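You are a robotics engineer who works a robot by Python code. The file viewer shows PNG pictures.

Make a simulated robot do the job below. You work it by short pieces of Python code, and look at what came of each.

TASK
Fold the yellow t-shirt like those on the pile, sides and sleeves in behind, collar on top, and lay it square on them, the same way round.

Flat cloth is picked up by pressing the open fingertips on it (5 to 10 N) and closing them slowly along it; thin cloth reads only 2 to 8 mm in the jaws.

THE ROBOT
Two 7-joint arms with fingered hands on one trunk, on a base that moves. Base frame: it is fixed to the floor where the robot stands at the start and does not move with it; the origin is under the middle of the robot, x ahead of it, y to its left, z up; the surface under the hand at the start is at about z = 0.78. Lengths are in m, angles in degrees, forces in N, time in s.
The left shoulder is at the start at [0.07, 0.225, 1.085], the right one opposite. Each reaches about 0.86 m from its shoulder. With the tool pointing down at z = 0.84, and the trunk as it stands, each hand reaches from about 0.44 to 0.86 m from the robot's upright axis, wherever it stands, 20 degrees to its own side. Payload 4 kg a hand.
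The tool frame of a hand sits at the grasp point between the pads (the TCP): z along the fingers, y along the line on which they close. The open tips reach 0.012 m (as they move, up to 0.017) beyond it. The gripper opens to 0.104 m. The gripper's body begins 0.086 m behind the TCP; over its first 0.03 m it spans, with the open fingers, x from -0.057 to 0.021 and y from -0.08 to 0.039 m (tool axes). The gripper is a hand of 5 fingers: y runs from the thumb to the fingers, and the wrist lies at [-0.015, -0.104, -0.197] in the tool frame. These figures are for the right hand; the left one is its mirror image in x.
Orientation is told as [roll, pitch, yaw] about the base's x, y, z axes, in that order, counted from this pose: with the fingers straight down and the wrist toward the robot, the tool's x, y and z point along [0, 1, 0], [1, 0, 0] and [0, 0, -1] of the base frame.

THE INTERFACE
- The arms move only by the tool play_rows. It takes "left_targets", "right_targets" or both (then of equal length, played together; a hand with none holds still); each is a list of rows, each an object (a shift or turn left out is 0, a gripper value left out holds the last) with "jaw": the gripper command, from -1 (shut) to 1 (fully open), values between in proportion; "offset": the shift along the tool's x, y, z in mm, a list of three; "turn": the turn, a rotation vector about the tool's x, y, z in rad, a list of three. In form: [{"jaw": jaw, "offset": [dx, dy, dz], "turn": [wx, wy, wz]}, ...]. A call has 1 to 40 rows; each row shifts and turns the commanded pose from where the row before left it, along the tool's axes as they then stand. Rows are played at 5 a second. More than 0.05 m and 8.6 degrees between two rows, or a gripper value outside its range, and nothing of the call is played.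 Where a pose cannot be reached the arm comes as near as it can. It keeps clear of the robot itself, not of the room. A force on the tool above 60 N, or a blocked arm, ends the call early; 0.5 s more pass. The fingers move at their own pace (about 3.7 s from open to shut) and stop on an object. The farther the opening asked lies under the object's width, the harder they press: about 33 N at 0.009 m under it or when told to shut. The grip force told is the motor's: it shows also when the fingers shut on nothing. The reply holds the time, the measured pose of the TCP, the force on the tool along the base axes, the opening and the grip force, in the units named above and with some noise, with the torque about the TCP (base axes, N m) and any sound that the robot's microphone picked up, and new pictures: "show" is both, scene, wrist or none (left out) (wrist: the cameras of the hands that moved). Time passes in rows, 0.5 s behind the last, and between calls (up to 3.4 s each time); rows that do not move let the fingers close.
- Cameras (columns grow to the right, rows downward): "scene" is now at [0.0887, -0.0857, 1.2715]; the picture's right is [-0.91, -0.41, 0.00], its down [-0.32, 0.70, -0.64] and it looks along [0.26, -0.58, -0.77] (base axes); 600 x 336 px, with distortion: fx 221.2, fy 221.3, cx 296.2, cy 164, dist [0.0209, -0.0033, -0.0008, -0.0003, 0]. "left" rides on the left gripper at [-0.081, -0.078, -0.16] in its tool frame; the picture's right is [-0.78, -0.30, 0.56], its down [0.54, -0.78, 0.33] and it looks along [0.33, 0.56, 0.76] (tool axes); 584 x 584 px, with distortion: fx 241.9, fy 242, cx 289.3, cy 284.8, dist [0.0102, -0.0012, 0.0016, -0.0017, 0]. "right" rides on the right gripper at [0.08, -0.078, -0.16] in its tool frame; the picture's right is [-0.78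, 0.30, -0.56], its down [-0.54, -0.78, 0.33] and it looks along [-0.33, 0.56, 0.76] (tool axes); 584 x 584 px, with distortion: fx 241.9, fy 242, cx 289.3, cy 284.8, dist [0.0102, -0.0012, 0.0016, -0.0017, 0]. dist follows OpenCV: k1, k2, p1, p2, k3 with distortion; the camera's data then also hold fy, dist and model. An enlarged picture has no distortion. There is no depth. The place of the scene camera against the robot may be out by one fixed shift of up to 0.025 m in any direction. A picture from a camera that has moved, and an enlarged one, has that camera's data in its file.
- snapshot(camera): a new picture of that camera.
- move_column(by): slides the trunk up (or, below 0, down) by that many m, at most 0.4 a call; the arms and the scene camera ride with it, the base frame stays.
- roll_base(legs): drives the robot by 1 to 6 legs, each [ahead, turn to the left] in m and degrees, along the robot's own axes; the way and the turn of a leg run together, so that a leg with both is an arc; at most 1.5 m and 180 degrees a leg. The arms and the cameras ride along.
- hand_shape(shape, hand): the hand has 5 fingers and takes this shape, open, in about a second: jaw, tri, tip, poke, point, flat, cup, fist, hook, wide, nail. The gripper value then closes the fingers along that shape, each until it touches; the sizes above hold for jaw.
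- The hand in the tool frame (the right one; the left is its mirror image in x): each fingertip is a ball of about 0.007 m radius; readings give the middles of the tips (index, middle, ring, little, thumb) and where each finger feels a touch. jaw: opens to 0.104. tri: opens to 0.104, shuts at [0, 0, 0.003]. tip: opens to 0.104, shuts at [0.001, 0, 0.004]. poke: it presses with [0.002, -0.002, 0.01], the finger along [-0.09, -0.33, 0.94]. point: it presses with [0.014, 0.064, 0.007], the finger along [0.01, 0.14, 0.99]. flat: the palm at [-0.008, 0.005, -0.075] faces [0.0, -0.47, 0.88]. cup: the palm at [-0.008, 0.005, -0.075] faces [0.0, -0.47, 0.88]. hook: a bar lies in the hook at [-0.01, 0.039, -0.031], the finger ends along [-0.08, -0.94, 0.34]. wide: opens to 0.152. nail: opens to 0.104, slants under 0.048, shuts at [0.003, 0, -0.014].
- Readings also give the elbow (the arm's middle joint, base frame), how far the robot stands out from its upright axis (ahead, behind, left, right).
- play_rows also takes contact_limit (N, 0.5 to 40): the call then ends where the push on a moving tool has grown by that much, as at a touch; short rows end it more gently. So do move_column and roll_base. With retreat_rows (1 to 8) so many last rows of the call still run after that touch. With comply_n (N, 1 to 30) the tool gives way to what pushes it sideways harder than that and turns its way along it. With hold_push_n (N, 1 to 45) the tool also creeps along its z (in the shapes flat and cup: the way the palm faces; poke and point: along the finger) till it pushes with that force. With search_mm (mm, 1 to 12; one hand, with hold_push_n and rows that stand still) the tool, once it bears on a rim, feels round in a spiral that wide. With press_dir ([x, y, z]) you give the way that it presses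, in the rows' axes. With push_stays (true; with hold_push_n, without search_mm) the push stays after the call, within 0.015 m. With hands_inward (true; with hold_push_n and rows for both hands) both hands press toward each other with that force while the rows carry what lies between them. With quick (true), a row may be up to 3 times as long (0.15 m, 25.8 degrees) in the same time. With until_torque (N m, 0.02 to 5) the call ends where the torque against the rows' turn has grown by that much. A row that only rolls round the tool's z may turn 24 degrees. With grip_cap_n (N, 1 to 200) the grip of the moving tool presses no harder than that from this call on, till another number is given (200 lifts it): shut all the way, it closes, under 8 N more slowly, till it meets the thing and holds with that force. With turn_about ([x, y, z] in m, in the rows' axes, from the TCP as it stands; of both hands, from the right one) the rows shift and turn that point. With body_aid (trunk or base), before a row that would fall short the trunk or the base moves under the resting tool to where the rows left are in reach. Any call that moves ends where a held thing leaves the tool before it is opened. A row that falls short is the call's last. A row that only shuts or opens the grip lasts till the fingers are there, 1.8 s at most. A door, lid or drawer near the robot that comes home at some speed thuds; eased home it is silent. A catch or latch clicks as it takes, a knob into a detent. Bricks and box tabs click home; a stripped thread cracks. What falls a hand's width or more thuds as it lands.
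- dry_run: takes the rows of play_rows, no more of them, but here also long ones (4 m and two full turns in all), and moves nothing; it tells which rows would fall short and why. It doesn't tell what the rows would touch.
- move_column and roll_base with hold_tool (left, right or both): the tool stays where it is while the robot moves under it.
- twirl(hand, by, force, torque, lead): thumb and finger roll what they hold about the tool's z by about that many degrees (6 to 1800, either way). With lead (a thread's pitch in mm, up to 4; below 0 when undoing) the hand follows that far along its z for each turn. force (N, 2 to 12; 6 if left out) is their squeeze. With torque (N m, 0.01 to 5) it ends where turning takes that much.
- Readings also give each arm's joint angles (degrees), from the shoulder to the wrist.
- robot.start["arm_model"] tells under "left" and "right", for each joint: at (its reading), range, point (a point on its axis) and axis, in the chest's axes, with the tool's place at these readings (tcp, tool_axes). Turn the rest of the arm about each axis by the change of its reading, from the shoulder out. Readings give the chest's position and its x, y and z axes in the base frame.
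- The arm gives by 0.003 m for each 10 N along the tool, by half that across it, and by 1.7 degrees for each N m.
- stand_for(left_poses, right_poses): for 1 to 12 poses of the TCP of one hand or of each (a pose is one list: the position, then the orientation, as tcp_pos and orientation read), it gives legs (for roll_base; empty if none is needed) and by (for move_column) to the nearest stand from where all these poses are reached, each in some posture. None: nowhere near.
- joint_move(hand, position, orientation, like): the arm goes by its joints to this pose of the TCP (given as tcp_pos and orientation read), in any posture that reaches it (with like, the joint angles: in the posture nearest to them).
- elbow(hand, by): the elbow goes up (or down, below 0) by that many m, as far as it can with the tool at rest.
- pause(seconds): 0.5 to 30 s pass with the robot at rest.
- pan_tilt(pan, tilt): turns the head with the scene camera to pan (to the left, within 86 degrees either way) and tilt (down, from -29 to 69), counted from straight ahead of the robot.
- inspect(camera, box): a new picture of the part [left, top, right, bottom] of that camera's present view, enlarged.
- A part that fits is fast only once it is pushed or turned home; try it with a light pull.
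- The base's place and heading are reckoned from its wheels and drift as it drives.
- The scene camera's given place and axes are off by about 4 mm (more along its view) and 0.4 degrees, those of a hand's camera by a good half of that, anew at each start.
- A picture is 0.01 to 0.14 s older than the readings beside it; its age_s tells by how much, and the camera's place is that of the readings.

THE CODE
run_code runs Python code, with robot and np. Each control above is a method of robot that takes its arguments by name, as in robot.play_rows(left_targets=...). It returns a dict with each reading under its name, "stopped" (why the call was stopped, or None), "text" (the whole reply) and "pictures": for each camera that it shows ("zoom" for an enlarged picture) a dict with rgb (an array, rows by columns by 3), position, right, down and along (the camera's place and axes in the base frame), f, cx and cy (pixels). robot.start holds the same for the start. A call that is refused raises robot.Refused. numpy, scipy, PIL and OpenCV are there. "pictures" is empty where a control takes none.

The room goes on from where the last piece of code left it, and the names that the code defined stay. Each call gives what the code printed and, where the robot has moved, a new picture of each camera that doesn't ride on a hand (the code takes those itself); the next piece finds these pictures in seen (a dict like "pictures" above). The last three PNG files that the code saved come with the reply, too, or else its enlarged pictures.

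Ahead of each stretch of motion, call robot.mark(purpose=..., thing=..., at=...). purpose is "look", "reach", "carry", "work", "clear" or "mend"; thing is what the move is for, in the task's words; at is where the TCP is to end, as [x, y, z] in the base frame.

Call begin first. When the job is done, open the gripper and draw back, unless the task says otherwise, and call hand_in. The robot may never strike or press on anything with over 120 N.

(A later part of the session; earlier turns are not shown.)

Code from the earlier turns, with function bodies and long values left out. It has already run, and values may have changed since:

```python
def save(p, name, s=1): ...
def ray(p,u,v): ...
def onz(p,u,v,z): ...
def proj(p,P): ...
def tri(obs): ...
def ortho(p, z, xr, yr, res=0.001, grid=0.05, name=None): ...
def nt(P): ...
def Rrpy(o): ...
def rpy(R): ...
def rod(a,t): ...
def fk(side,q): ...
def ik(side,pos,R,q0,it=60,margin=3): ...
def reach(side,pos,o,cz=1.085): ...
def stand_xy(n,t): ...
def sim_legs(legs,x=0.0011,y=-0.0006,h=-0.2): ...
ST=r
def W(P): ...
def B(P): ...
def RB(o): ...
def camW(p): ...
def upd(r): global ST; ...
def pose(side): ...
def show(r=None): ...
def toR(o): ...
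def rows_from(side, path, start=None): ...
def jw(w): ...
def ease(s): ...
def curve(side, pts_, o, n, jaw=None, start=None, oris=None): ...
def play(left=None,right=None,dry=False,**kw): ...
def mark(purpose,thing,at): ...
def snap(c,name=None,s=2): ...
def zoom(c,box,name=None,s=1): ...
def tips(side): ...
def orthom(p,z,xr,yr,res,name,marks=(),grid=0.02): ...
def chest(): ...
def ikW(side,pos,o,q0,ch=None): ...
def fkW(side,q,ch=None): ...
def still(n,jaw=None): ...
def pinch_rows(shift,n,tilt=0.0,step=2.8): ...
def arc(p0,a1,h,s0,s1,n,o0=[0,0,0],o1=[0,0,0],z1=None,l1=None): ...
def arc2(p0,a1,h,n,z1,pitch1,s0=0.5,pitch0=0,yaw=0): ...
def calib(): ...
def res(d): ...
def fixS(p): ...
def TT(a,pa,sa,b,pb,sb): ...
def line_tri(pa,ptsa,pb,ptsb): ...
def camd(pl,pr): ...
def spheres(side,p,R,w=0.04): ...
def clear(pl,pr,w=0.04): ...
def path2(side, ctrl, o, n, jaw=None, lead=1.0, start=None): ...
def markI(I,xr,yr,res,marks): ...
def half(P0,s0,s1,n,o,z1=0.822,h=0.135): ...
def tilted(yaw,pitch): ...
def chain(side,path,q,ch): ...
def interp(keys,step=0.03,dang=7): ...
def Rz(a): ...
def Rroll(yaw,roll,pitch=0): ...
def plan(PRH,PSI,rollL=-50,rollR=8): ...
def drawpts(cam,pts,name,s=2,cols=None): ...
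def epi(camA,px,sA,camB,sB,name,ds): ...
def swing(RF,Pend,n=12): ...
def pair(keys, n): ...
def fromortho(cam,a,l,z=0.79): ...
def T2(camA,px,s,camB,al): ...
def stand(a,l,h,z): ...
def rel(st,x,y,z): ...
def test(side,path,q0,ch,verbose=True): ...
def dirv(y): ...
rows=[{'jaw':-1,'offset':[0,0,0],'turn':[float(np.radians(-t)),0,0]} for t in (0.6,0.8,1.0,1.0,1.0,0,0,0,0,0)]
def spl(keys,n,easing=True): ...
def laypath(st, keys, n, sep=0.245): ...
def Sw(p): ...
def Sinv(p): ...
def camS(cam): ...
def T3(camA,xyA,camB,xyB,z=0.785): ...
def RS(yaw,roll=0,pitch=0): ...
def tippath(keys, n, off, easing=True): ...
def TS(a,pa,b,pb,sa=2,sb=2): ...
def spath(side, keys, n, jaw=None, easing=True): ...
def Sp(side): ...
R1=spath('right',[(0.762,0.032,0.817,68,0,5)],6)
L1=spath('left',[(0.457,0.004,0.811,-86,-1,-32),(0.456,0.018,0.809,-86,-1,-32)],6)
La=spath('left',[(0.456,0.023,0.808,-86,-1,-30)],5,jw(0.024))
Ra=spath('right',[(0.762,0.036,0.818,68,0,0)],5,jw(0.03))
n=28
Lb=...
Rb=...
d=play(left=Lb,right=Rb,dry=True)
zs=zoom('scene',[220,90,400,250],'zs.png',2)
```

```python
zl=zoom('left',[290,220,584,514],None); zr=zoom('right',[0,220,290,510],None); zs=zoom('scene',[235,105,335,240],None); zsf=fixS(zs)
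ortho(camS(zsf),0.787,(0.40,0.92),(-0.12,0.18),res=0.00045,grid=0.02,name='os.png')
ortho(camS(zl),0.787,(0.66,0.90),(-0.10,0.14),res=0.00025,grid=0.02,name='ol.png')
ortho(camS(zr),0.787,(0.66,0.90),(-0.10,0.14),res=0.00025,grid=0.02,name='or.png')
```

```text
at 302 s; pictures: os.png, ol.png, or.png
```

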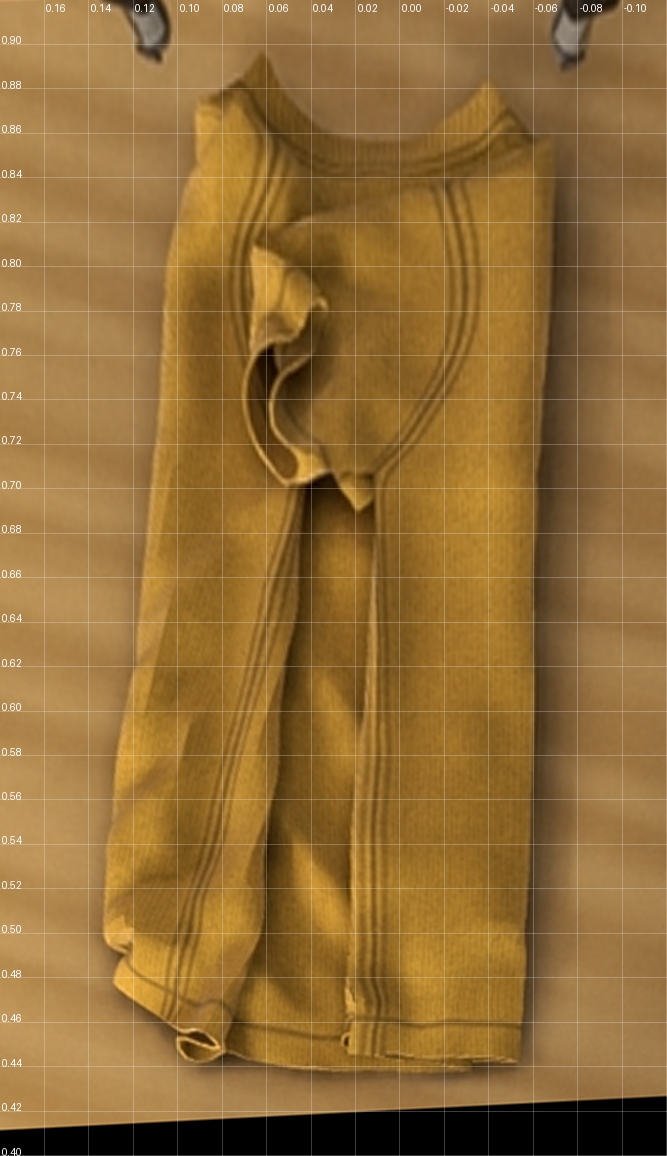

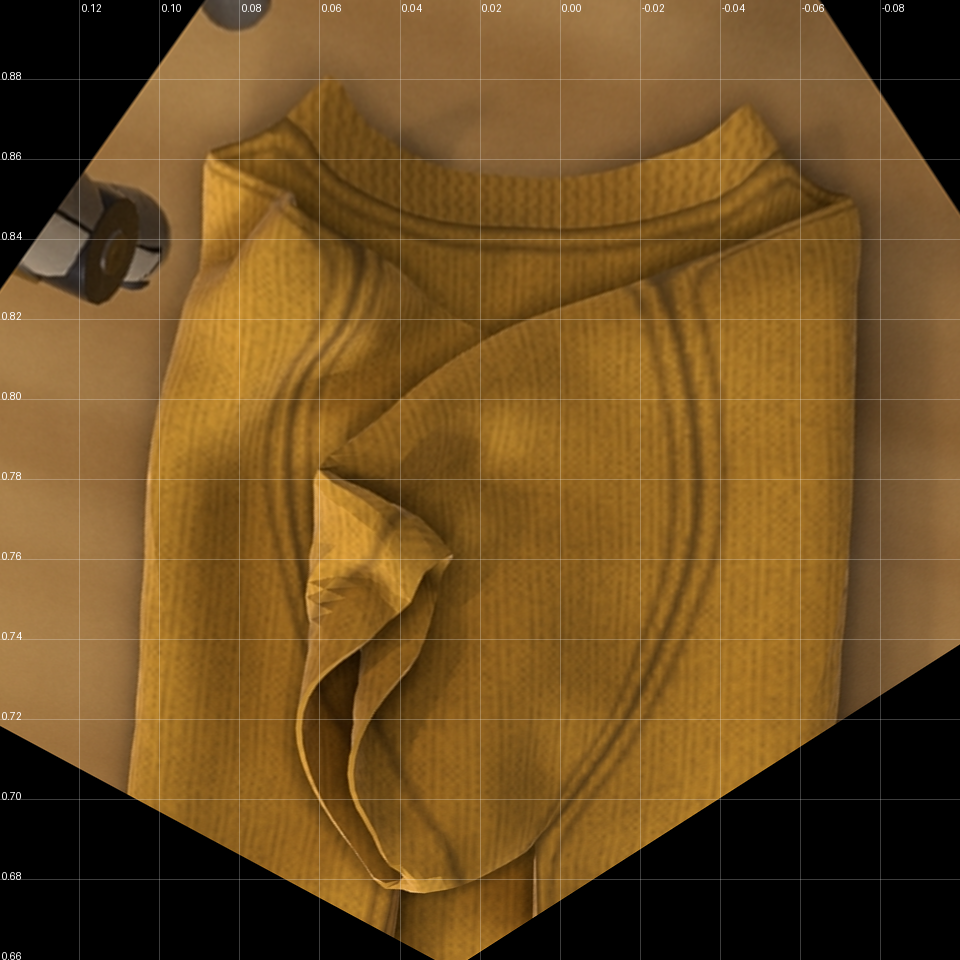

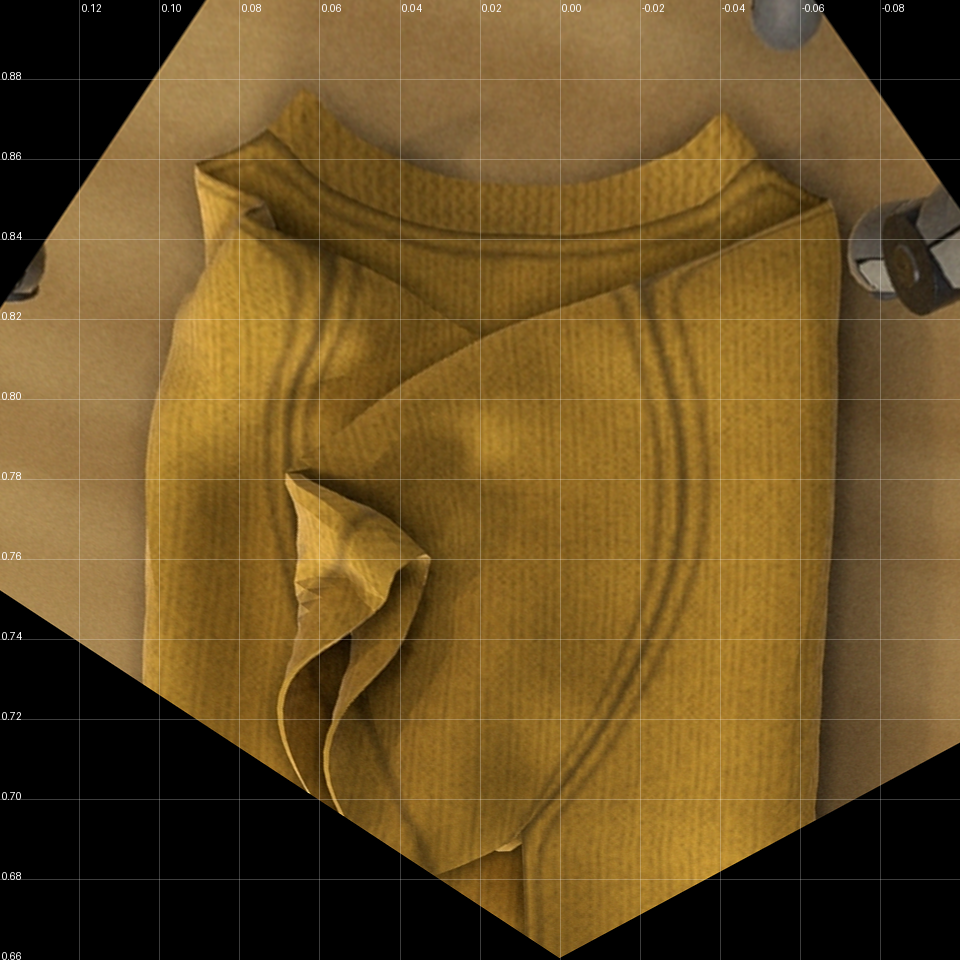

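```python
n=22
Rb=spath('right',[(0.79,-0.035,0.845,14,6,0),(0.748,-0.005,0.818,12,3,0),(0.744,0.025,0.808,12,2,0),(0.744,0.06,0.806,12,2,0),(0.744,0.09,0.803,12,2,0),(0.75,0.10,0.815,12,3,0),(0.775,0.06,0.85,14,6,0),(0.82,-0.03,0.855,16,9,0),(0.836,-0.052,0.835,16,9,0)],30)
# the left hand keeps its distance
Lb=[]
for i,(p,R,_) in enumerate(Rb):
    s=Sinv(p); y=max(s[1]+0.135+0.05*np.sin(np.pi*(i+1)/30),0.083)
    Lb.append((Sw((0.835-0.03*np.sin(np.pi*(i+1)/30),y,0.86+0.02*np.sin(np.pi*(i+1)/30)-0.025*((i+1)/30)**3)),RS(-16,-9,0),None))
print(clear(Lb,Rb,w=0.033)); print(max(p[1] for p,_,_ in Lb))
d=play(left=Lb,right=Rb,dry=True); assert 'every row' in d['text'] and clear(Lb,Rb,w=0.033).min()>0.015
mark('work','smooth the sleeve of the yellow t-shirt',Sw((0.744,0.09,0.803)))
r=play(left=Lb,right=Rb)
zl=zoom('left',[290,220,584,514],None); zr=zoom('right',[0,220,290,510],None); zs=zoom('scene',[235,105,335,240],'zs.png',2); zsf=fixS(zs)
mR=[Sinv(t) for t in tips('right')]; mL=[Sinv(t) for t in tips('left')]
orthom(camS(zl),0.787,(0.66,0.90),(-0.10,0.14),0.00025,'ol.png',marks=mR+mL)
orthom(camS(zr),0.787,(0.66,0.90),(-0.10,0.14),0.00025,'or.png',marks=mR+mL)
```

```text
[0.03  0.034 0.038 0.043 0.048 0.054 0.061 0.07  0.079 0.085 0.089 0.091
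 0.092 0.094 0.094 0.085 0.077 0.071 0.068 0.066 0.063 0.061 0.058 0.055
 0.051 0.047 0.042 0.037 0.031 0.026]
0.3569098705352621
every row is in reach
left fingertips at the last pose, as now bent (base frame): [[0.645, -0.496, 0.832], [0.653, -0.481, 0.829], [0.659, -0.466, 0.83], [0.669, -0.451, 0.84], [0.605, -0.471, 0.832]]
right fingertips at the last pose, as now bent (base frame): [[0.629, -0.604, 0.832], [0.631, -0.621, 0.83], [0.634, -0.637, 0.831], [0.637, -0.655, 0.841], [0.583, -0.616, 0.832]]
t 308.4 stopped None
left pos [0.7556 0.1691 0.8351] rpy [-9.1 -0.1 -1.6] F [-0.8  0.3 -1.4] w 0.0315 gf 0.1 q [82.0, 17.6, -90.7, 50.2, 81.8, -44.8, 21.7] elb [0.354 0.296 1.068]
right pos [0.7906 0.0391 0.8352] rpy [ 9.1  0.3 30.1] F [-0.3 -0.6 -0.6] w 0.0315 gf 0.1 q [84.9, 12.9, -97.8, 47.0, 86.4, -42.8, 24.8] elb [ 0.508 -0.269  1.081]
stops so far: 1
at 308 s; pictures: scene, zs.png, ol.png, or.png
```

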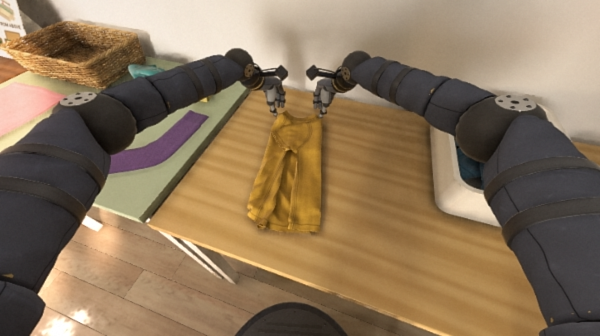

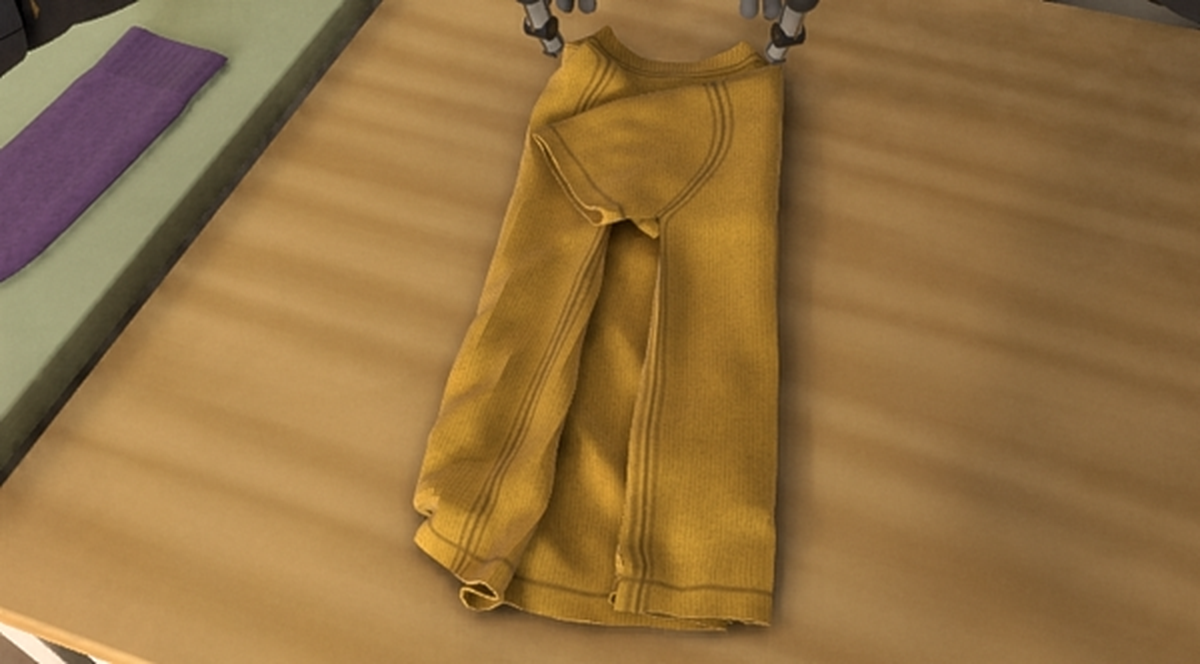

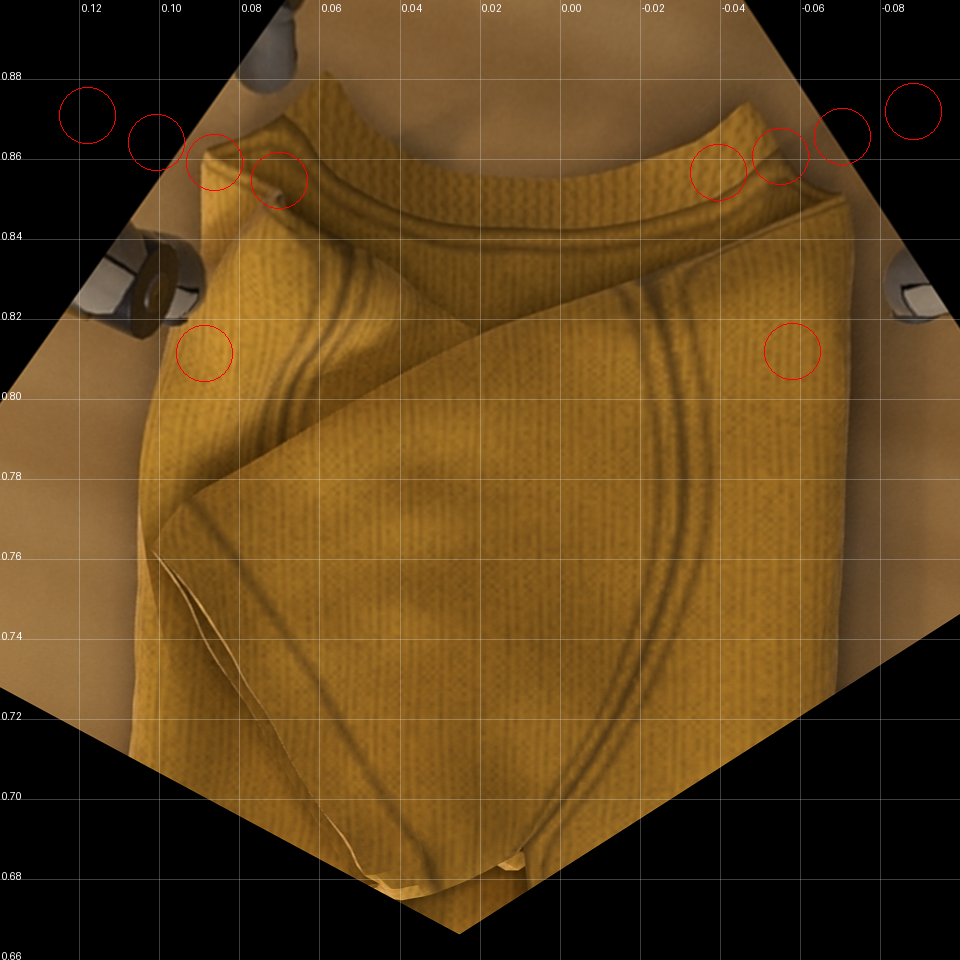

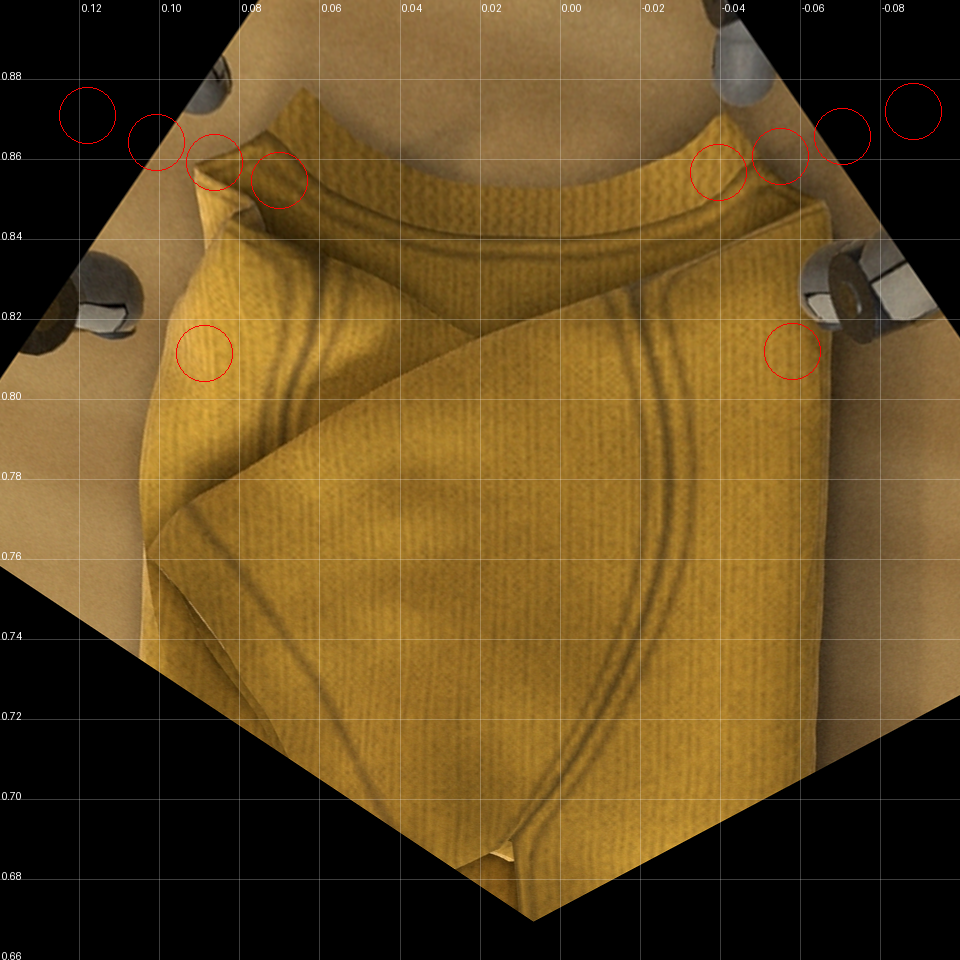

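```python
L1=spath('left',[(0.841,0.075,0.80,-16,-8,1.5)],6); R1=spath('right',[(0.838,-0.052,0.7995,16,8,1.5)],6)
print(clear(L1,R1,w=0.033)); d=play(left=L1,right=R1,dry=True); assert 'every row' in d['text'] and clear(L1,R1,w=0.033).min()>0.01
mark('reach','both shoulders of the yellow t-shirt',Sw((0.84,0.012,0.795)))
r=play(left=L1,right=R1)
r=upd(robot.play_rows(left_targets=still(6),right_targets=still(6),hold_push_n=8)); show(r)
print(np.round([Sinv(t) for t in tips('left')],4),np.round([Sinv(t) for t in tips('right')],4))
print([l for l in r['text'].split('\n') if 'touch' in l])
rows=[{'jaw':-1,'offset':[0,0,0],'turn':[float(np.radians(t)),0,0]} for t in (0.3,0.4,0.5,0.5,0.3,0,0,0,0,0)]
r=upd(robot.play_rows(left_targets=rows,right_targets=rows,hold_push_n=8,grip_cap_n=14)); show(r)
print(np.round(ST['left_fingertips'],4),np.round(ST['right_fingertips'],4))
zl=zoom('left',[230,200,530,500],'zl.png',2); zr=zoom('right',[60,200,360,500],'zr.png',2)
```

```text
[0.024 0.021 0.018 0.015 0.012 0.01 ]
every row is in reach
left fingertips at the last pose, as now bent (base frame): [[0.65, -0.505, 0.796], [0.657, -0.49, 0.794], [0.664, -0.475, 0.794], [0.674, -0.46, 0.805], [0.61, -0.48, 0.797]]
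right fingertips at the last pose, as now bent (base frame): [[0.631, -0.605, 0.796], [0.633, -0.621, 0.794], [0.636, -0.638, 0.795], [0.639, -0.655, 0.806], [0.585, -0.617, 0.797]]
Traceback (most recent call last):
  File "code129", line 2, in <module>
    print(clear(L1,R1,w=0.033)); d=play(left=L1,right=R1,dry=True); assert 'every row' in d['text'] and clear(L1,R1,w=0.033).min()>0.01
                                                                           ^^^^^^^^^^^^^^^^^^^^^^^^^^^^^^^^^^^^^^^^^^^^^^^^^^^^^^^^^^^^
AssertionError
at 308 s; pictures: scene
```

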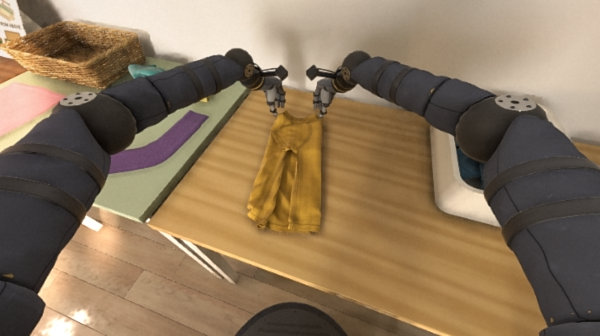

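```python
L1=spath('left',[(0.841,0.075,0.80,-16,-8.6,1.5)],6); R1=spath('right',[(0.838,-0.052,0.7995,16,8.6,1.5)],6)
print(clear(L1,R1,w=0.033)); assert clear(L1,R1,w=0.033).min()>0.01
mark('reach','both shoulders of the yellow t-shirt',Sw((0.84,0.012,0.795)))
r=play(left=L1,right=R1)
r=upd(robot.play_rows(left_targets=still(6),right_targets=still(6),hold_push_n=8)); show(r)
print(np.round([Sinv(t) for t in tips('left')],4),np.round([Sinv(t) for t in tips('right')],4))
print([l for l in r['text'].split('\n') if 'touch' in l])
rows=[{'jaw':-1,'offset':[0,0,0],'turn':[float(np.radians(t)),0,0]} for t in (0.3,0.4,0.5,0.5,0.3,0,0,0,0,0)]
r=upd(robot.play_rows(left_targets=rows,right_targets=rows,hold_push_n=8,grip_cap_n=14)); show(r)
print(np.round(ST['left_fingertips'],4),np.round(ST['right_fingertips'],4))
zl=zoom('left',[230,200,530,500],'zl.png',2); zr=zoom('right',[60,200,360,500],'zr.png',2)
```

```text
[0.024 0.022 0.02  0.017 0.015 0.014]
t 309.9 stopped None
left pos [0.764  0.1629 0.7996] rpy [-8.7  1.6 -1.2] F [-0.2 -0.8 -0.3] w 0.0315 gf 0.1 q [78.7, 12.1, -89.5, 40.6, 83.0, -44.0, 16.8] elb [0.365 0.266 1.049]
right pos [0.7923 0.0401 0.7992] rpy [ 8.7  1.  30.6] F [ 1.4 -0.4 -2.2] w 0.0315 gf 0.0 q [80.9, 10.2, -96.6, 41.2, 86.8, -41.1, 20.2] elb [ 0.503 -0.254  1.059]
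stops so far: 1
t 311.8 stopped None
left pos [0.7628 0.1613 0.794 ] rpy [-8.6  1.3 -1.2] F [0.3 0.3 8.2] w 0.0324 gf 0.1 q [77.9, 11.5, -89.2, 39.6, 82.7, -43.4, 16.3] elb [0.365 0.263 1.045]
right pos [0.791  0.04   0.7947] rpy [ 8.7  1.  30.6] F [ 1.9 -1.9  8.5] w 0.0311 gf 0.0 q [80.1, 9.6, -96.2, 39.9, 86.8, -40.8, 19.4] elb [ 0.502 -0.251  1.055]
stops so far: 1
[[0.8599 0.061  0.7897]
 [0.8643 0.0773 0.788 ]
 [0.8692 0.092  0.7875]
 [0.8761 0.1091 0.7991]
 [0.8165 0.0794 0.7912]] [[ 0.8574 -0.0388  0.7917]
 [ 0.8616 -0.0542  0.7883]
 [ 0.8668 -0.0695  0.7906]
 [ 0.8731 -0.0872  0.801 ]
 [ 0.8151 -0.0571  0.7922]]
['left_touch: [-, [0.015, 0.0206, 0.0105], -, -, -]']
t 314.3 stopped None
left pos [0.762  0.1599 0.7932] rpy [-8.5  3.2 -1.7] F [-1.9 -2.1  7.2] w 0.0 gf 14.0 q [77.9, 9.4, -88.2, 35.5, 84.6, -45.7, 12.7] elb [0.369 0.251 1.045]
right pos [0.7894 0.0413 0.7939] rpy [ 8.5  3.1 30.9] F [-2.8 -1.3  7. ] w 0.0 gf 13.7 q [79.9, 7.3, -94.9, 35.6, 88.8, -43.6, 15.6] elb [ 0.5   -0.238  1.054]
stops so far: 1
[[-0.0028  0.0012  0.003 ]
 [ 0.0111  0.0011  0.0025]
 [ 0.0267  0.001  -0.001 ]
 [ 0.0416  0.0019 -0.0132]
 [ 0.0008 -0.015   0.0023]] [[ 0.0052  0.001   0.0034]
 [-0.0108  0.0023  0.0038]
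 [-0.0266  0.0001 -0.0001]
 [-0.0429  0.0023 -0.012 ]
 [ 0.0003 -0.0142  0.0032]]
at 314 s; pictures: scene, zl.png, zr.png
```

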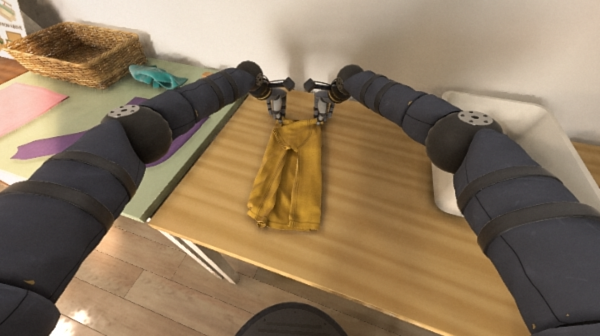

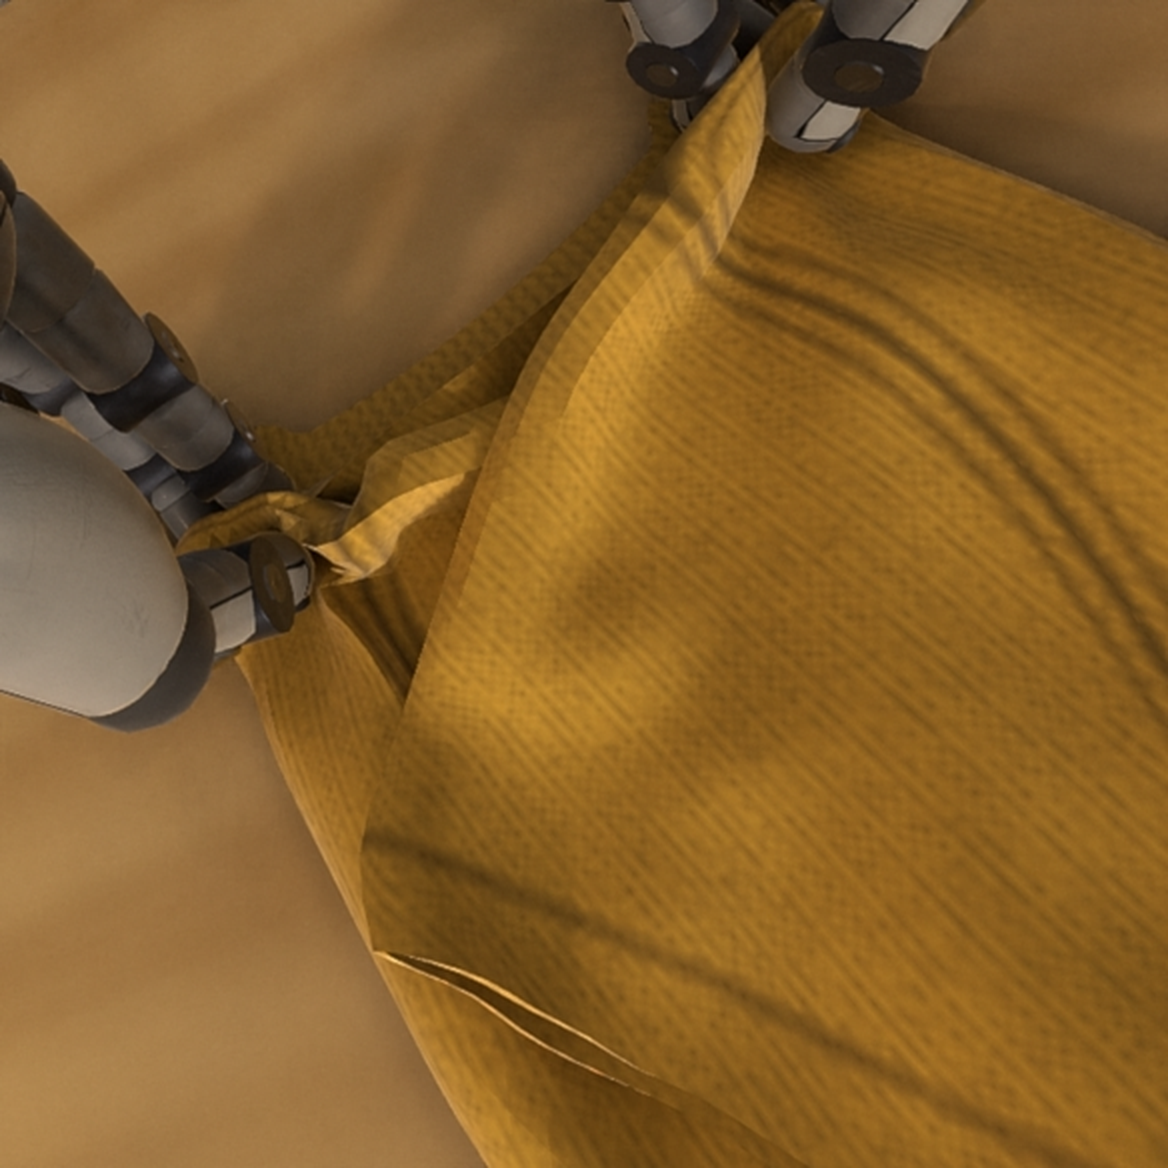

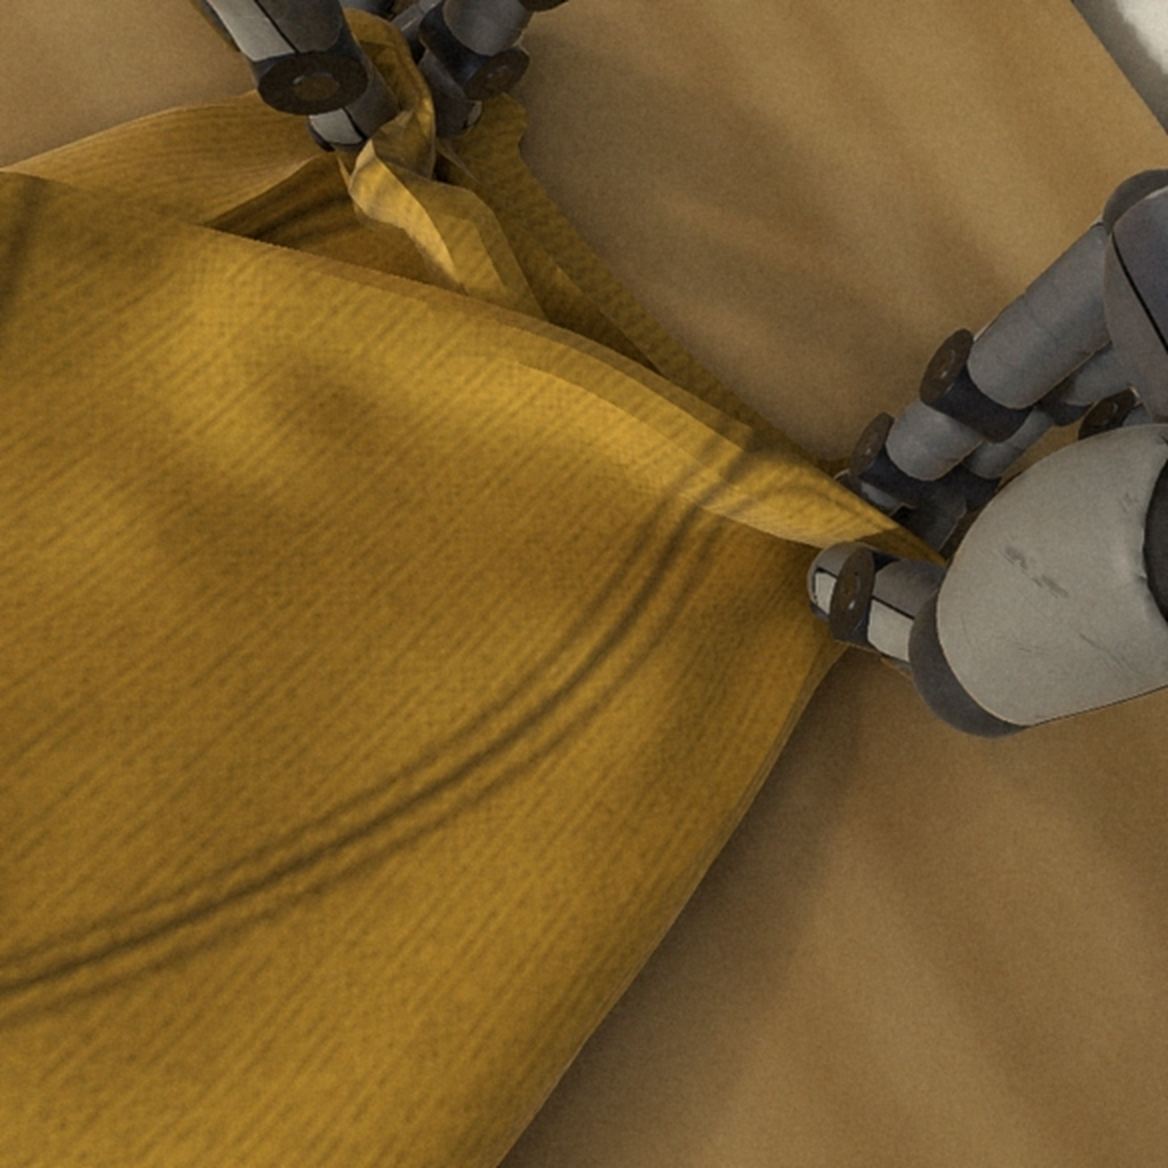

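```python
kL=[(0.833,0.075,0.825,-15,-9,-3),(0.80,0.077,0.862,-13,-11,-10),(0.74,0.08,0.885,-11,-13,-17),(0.66,0.085,0.89,-10,-14,-22),(0.58,0.09,0.872,-10,-14,-25),(0.53,0.094,0.848,-10,-14,-25),(0.505,0.096,0.83,-10,-14,-25)]
kR=[(0.830,-0.052,0.825,15,9,-3),(0.796,-0.05,0.862,12,11,-10),(0.735,-0.047,0.885,8,13,-17),(0.653,-0.042,0.89,5,14,-22),(0.571,-0.037,0.872,4,14,-25),(0.52,-0.033,0.848,4,14,-25),(0.494,-0.031,0.83,4,14,-25)]
L1=spath('left',kL,28); R1=spath('right',kR,28)
print(clear(L1,R1,w=0.0)); d=play(left=L1,right=R1,dry=True); assert 'every row' in d['text'] and clear(L1,R1,w=0.0).min()>0.005
mark('work','fold the yellow t-shirt in half, collar on top',(L1[-1][0]+R1[-1][0])/2)
r=play(left=L1[:14],right=R1[:14])
zl=snap('left','zl.png'); zr=snap('right','zr.png'); zs=zoom('scene',[220,90,400,250],'zs.png',2)
```

```text
[0.009 0.013 0.017 0.021 0.024 0.028 0.031 0.033 0.035 0.037 0.038 0.038
 0.038 0.038 0.038 0.038 0.038 0.037 0.037 0.037 0.037 0.037 0.037 0.037
 0.037 0.037 0.037 0.037]
every row is in reach
left fingertips at the last pose, as now bent (base frame): [[0.306, -0.419, 0.822], [0.311, -0.408, 0.819], [0.316, -0.392, 0.818], [0.32, -0.375, 0.827], [0.293, -0.412, 0.816]]
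right fingertips at the last pose, as now bent (base frame): [[0.276, -0.538, 0.823], [0.277, -0.552, 0.819], [0.274, -0.569, 0.818], [0.271, -0.587, 0.826], [0.262, -0.54, 0.816]]
t 317.9 stopped None
left pos [0.6165 0.133  0.8824] rpy [-13.9 -20.1   4.5] F [-0.4  0.1 -1. ] w 0.0 gf 6.3 q [74.4, 45.5, -87.2, 111.2, 26.2, -48.8, 79.8] elb [0.241 0.411 1.048]
right pos [0.6413 0.0066 0.8824] rpy [ 13.9 -20.4  20.6] F [ 1.  -0.6 -1.8] w 0.0 gf 6.1 q [80.2, 38.6, -95.1, 112.1, 21.1, -56.9, 92.9] elb [ 0.485 -0.416  1.066]
stops so far: 1
at 318 s; pictures: scene, zl.png, zr.png, zs.png
```

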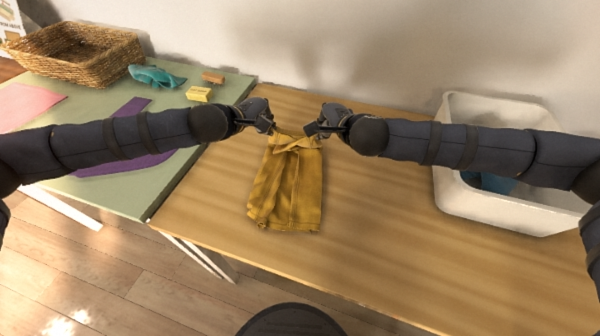

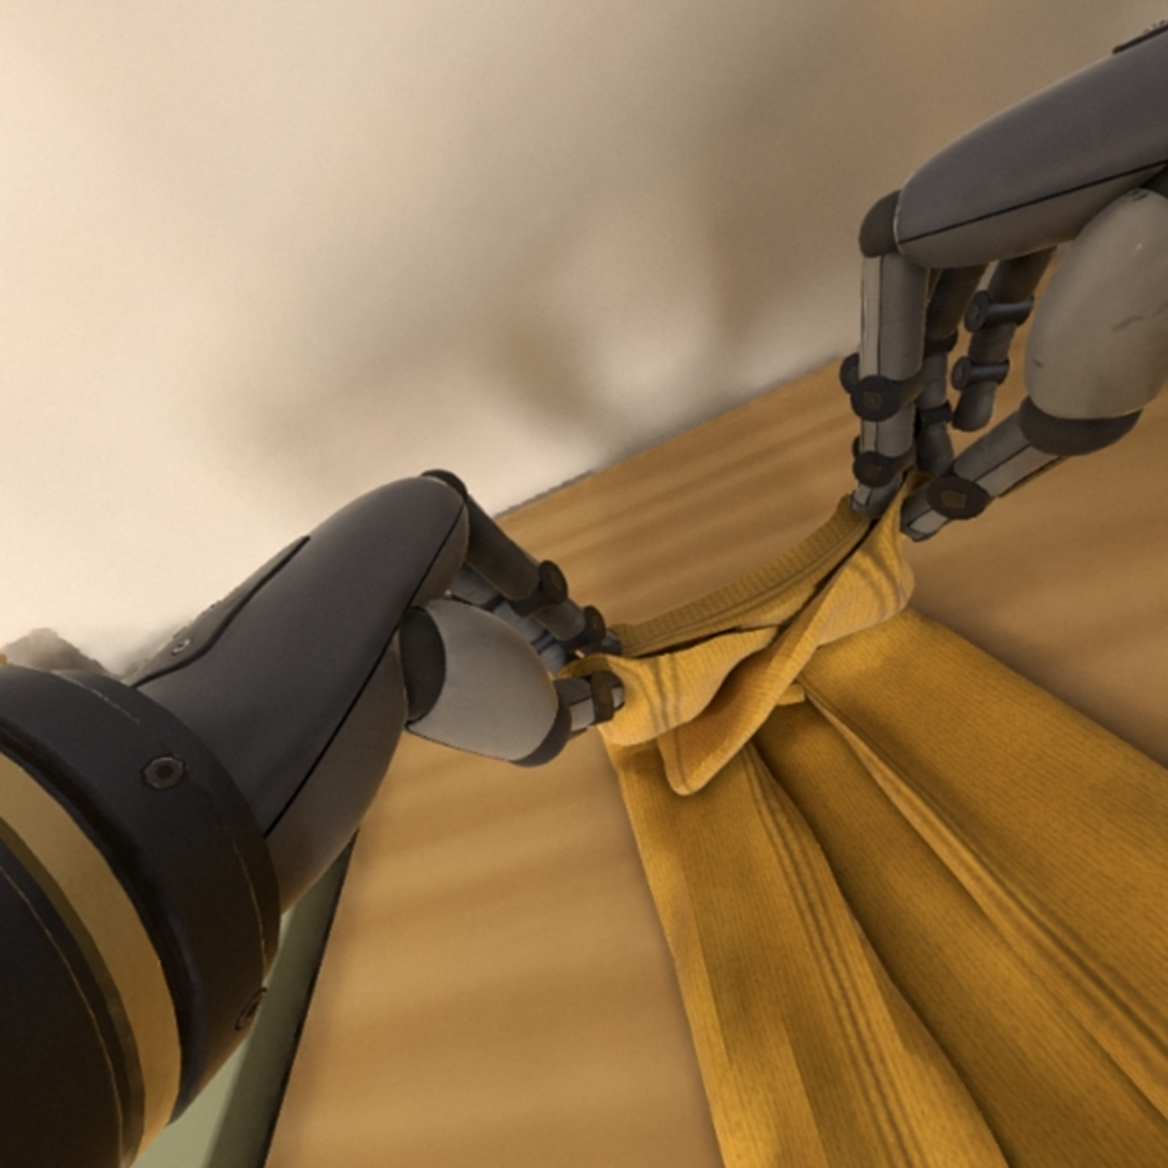

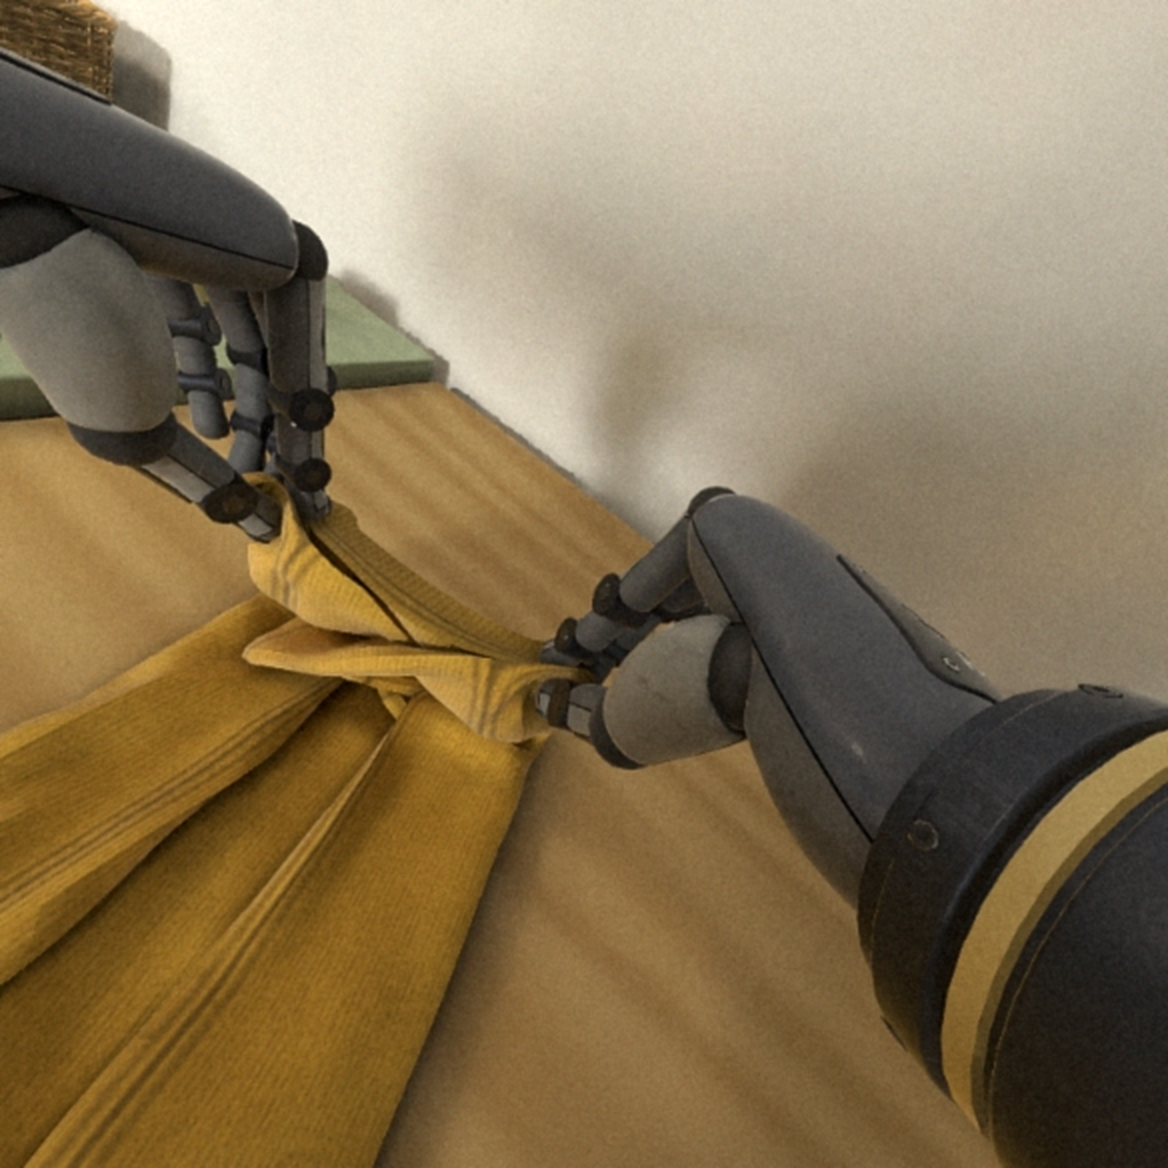

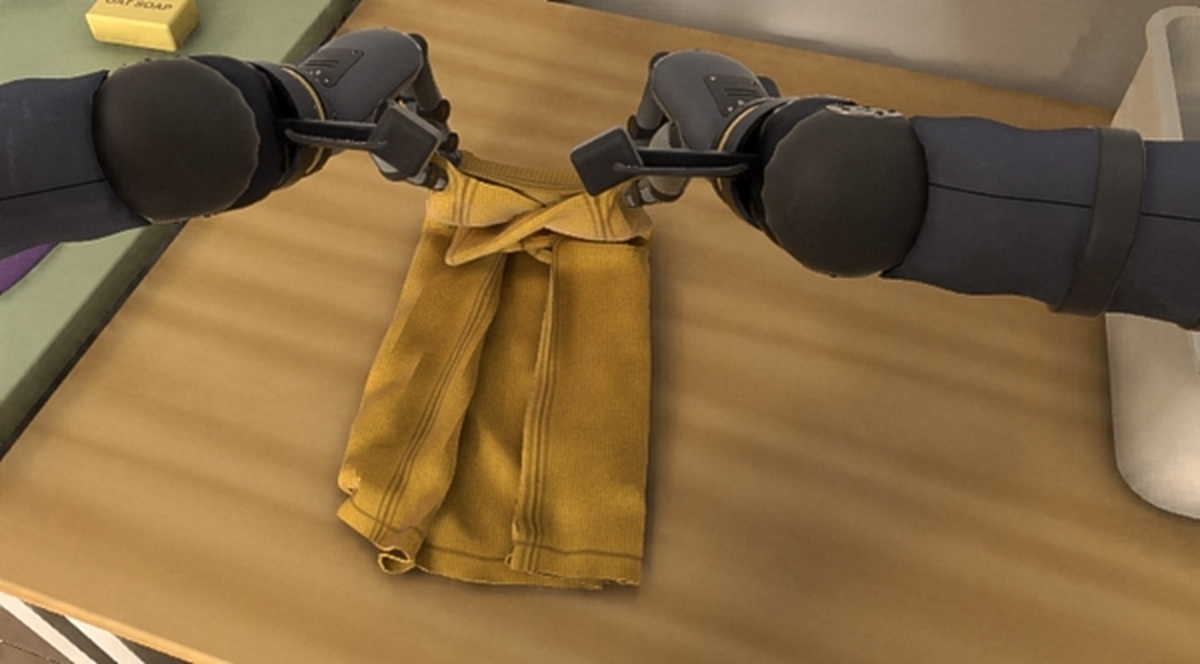

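```python
print(np.round(ST['left_fingertips'],4),np.round(ST['right_fingertips'],4))
r=play(left=L1[14:],right=R1[14:],grip_cap_n=14)
zl=snap('left','zl.png'); zr=snap('right','zr.png'); zs=zoom('scene',[220,130,400,280],'zs.png',2)
```

```text
[[-0.0069  0.      0.0036]
 [ 0.0118 -0.0001  0.0047]
 [ 0.0267  0.001  -0.001 ]
 [ 0.0416  0.0019 -0.0132]
 [-0.0014 -0.0147  0.0017]] [[ 0.0064 -0.0017  0.0034]
 [-0.0114  0.      0.005 ]
 [-0.0266  0.0001 -0.0001]
 [-0.0429  0.0023 -0.012 ]
 [ 0.     -0.0155  0.0042]]
t 321.1 stopped None
left pos [0.4323 0.0996 0.8296] rpy [-14.  -25.2   4.8] F [ 0.7  1.1 -0.1] w 0.0 gf 6.3 q [52.2, 57.9, -93.5, 142.3, -13.7, -65.1, 97.2] elb [0.146 0.436 0.996]
right pos [ 0.4536 -0.0269  0.8305] rpy [ 14.  -24.8  18.5] F [ 0.8 -0.3 -1.5] w 0.0 gf 6.0 q [63.9, 35.9, -107.2, 140.0, -11.6, -90.5, 108.0] elb [ 0.464 -0.408  0.987]
stops so far: 1
at 321 s; pictures: scene, zl.png, zr.png, zs.png
```

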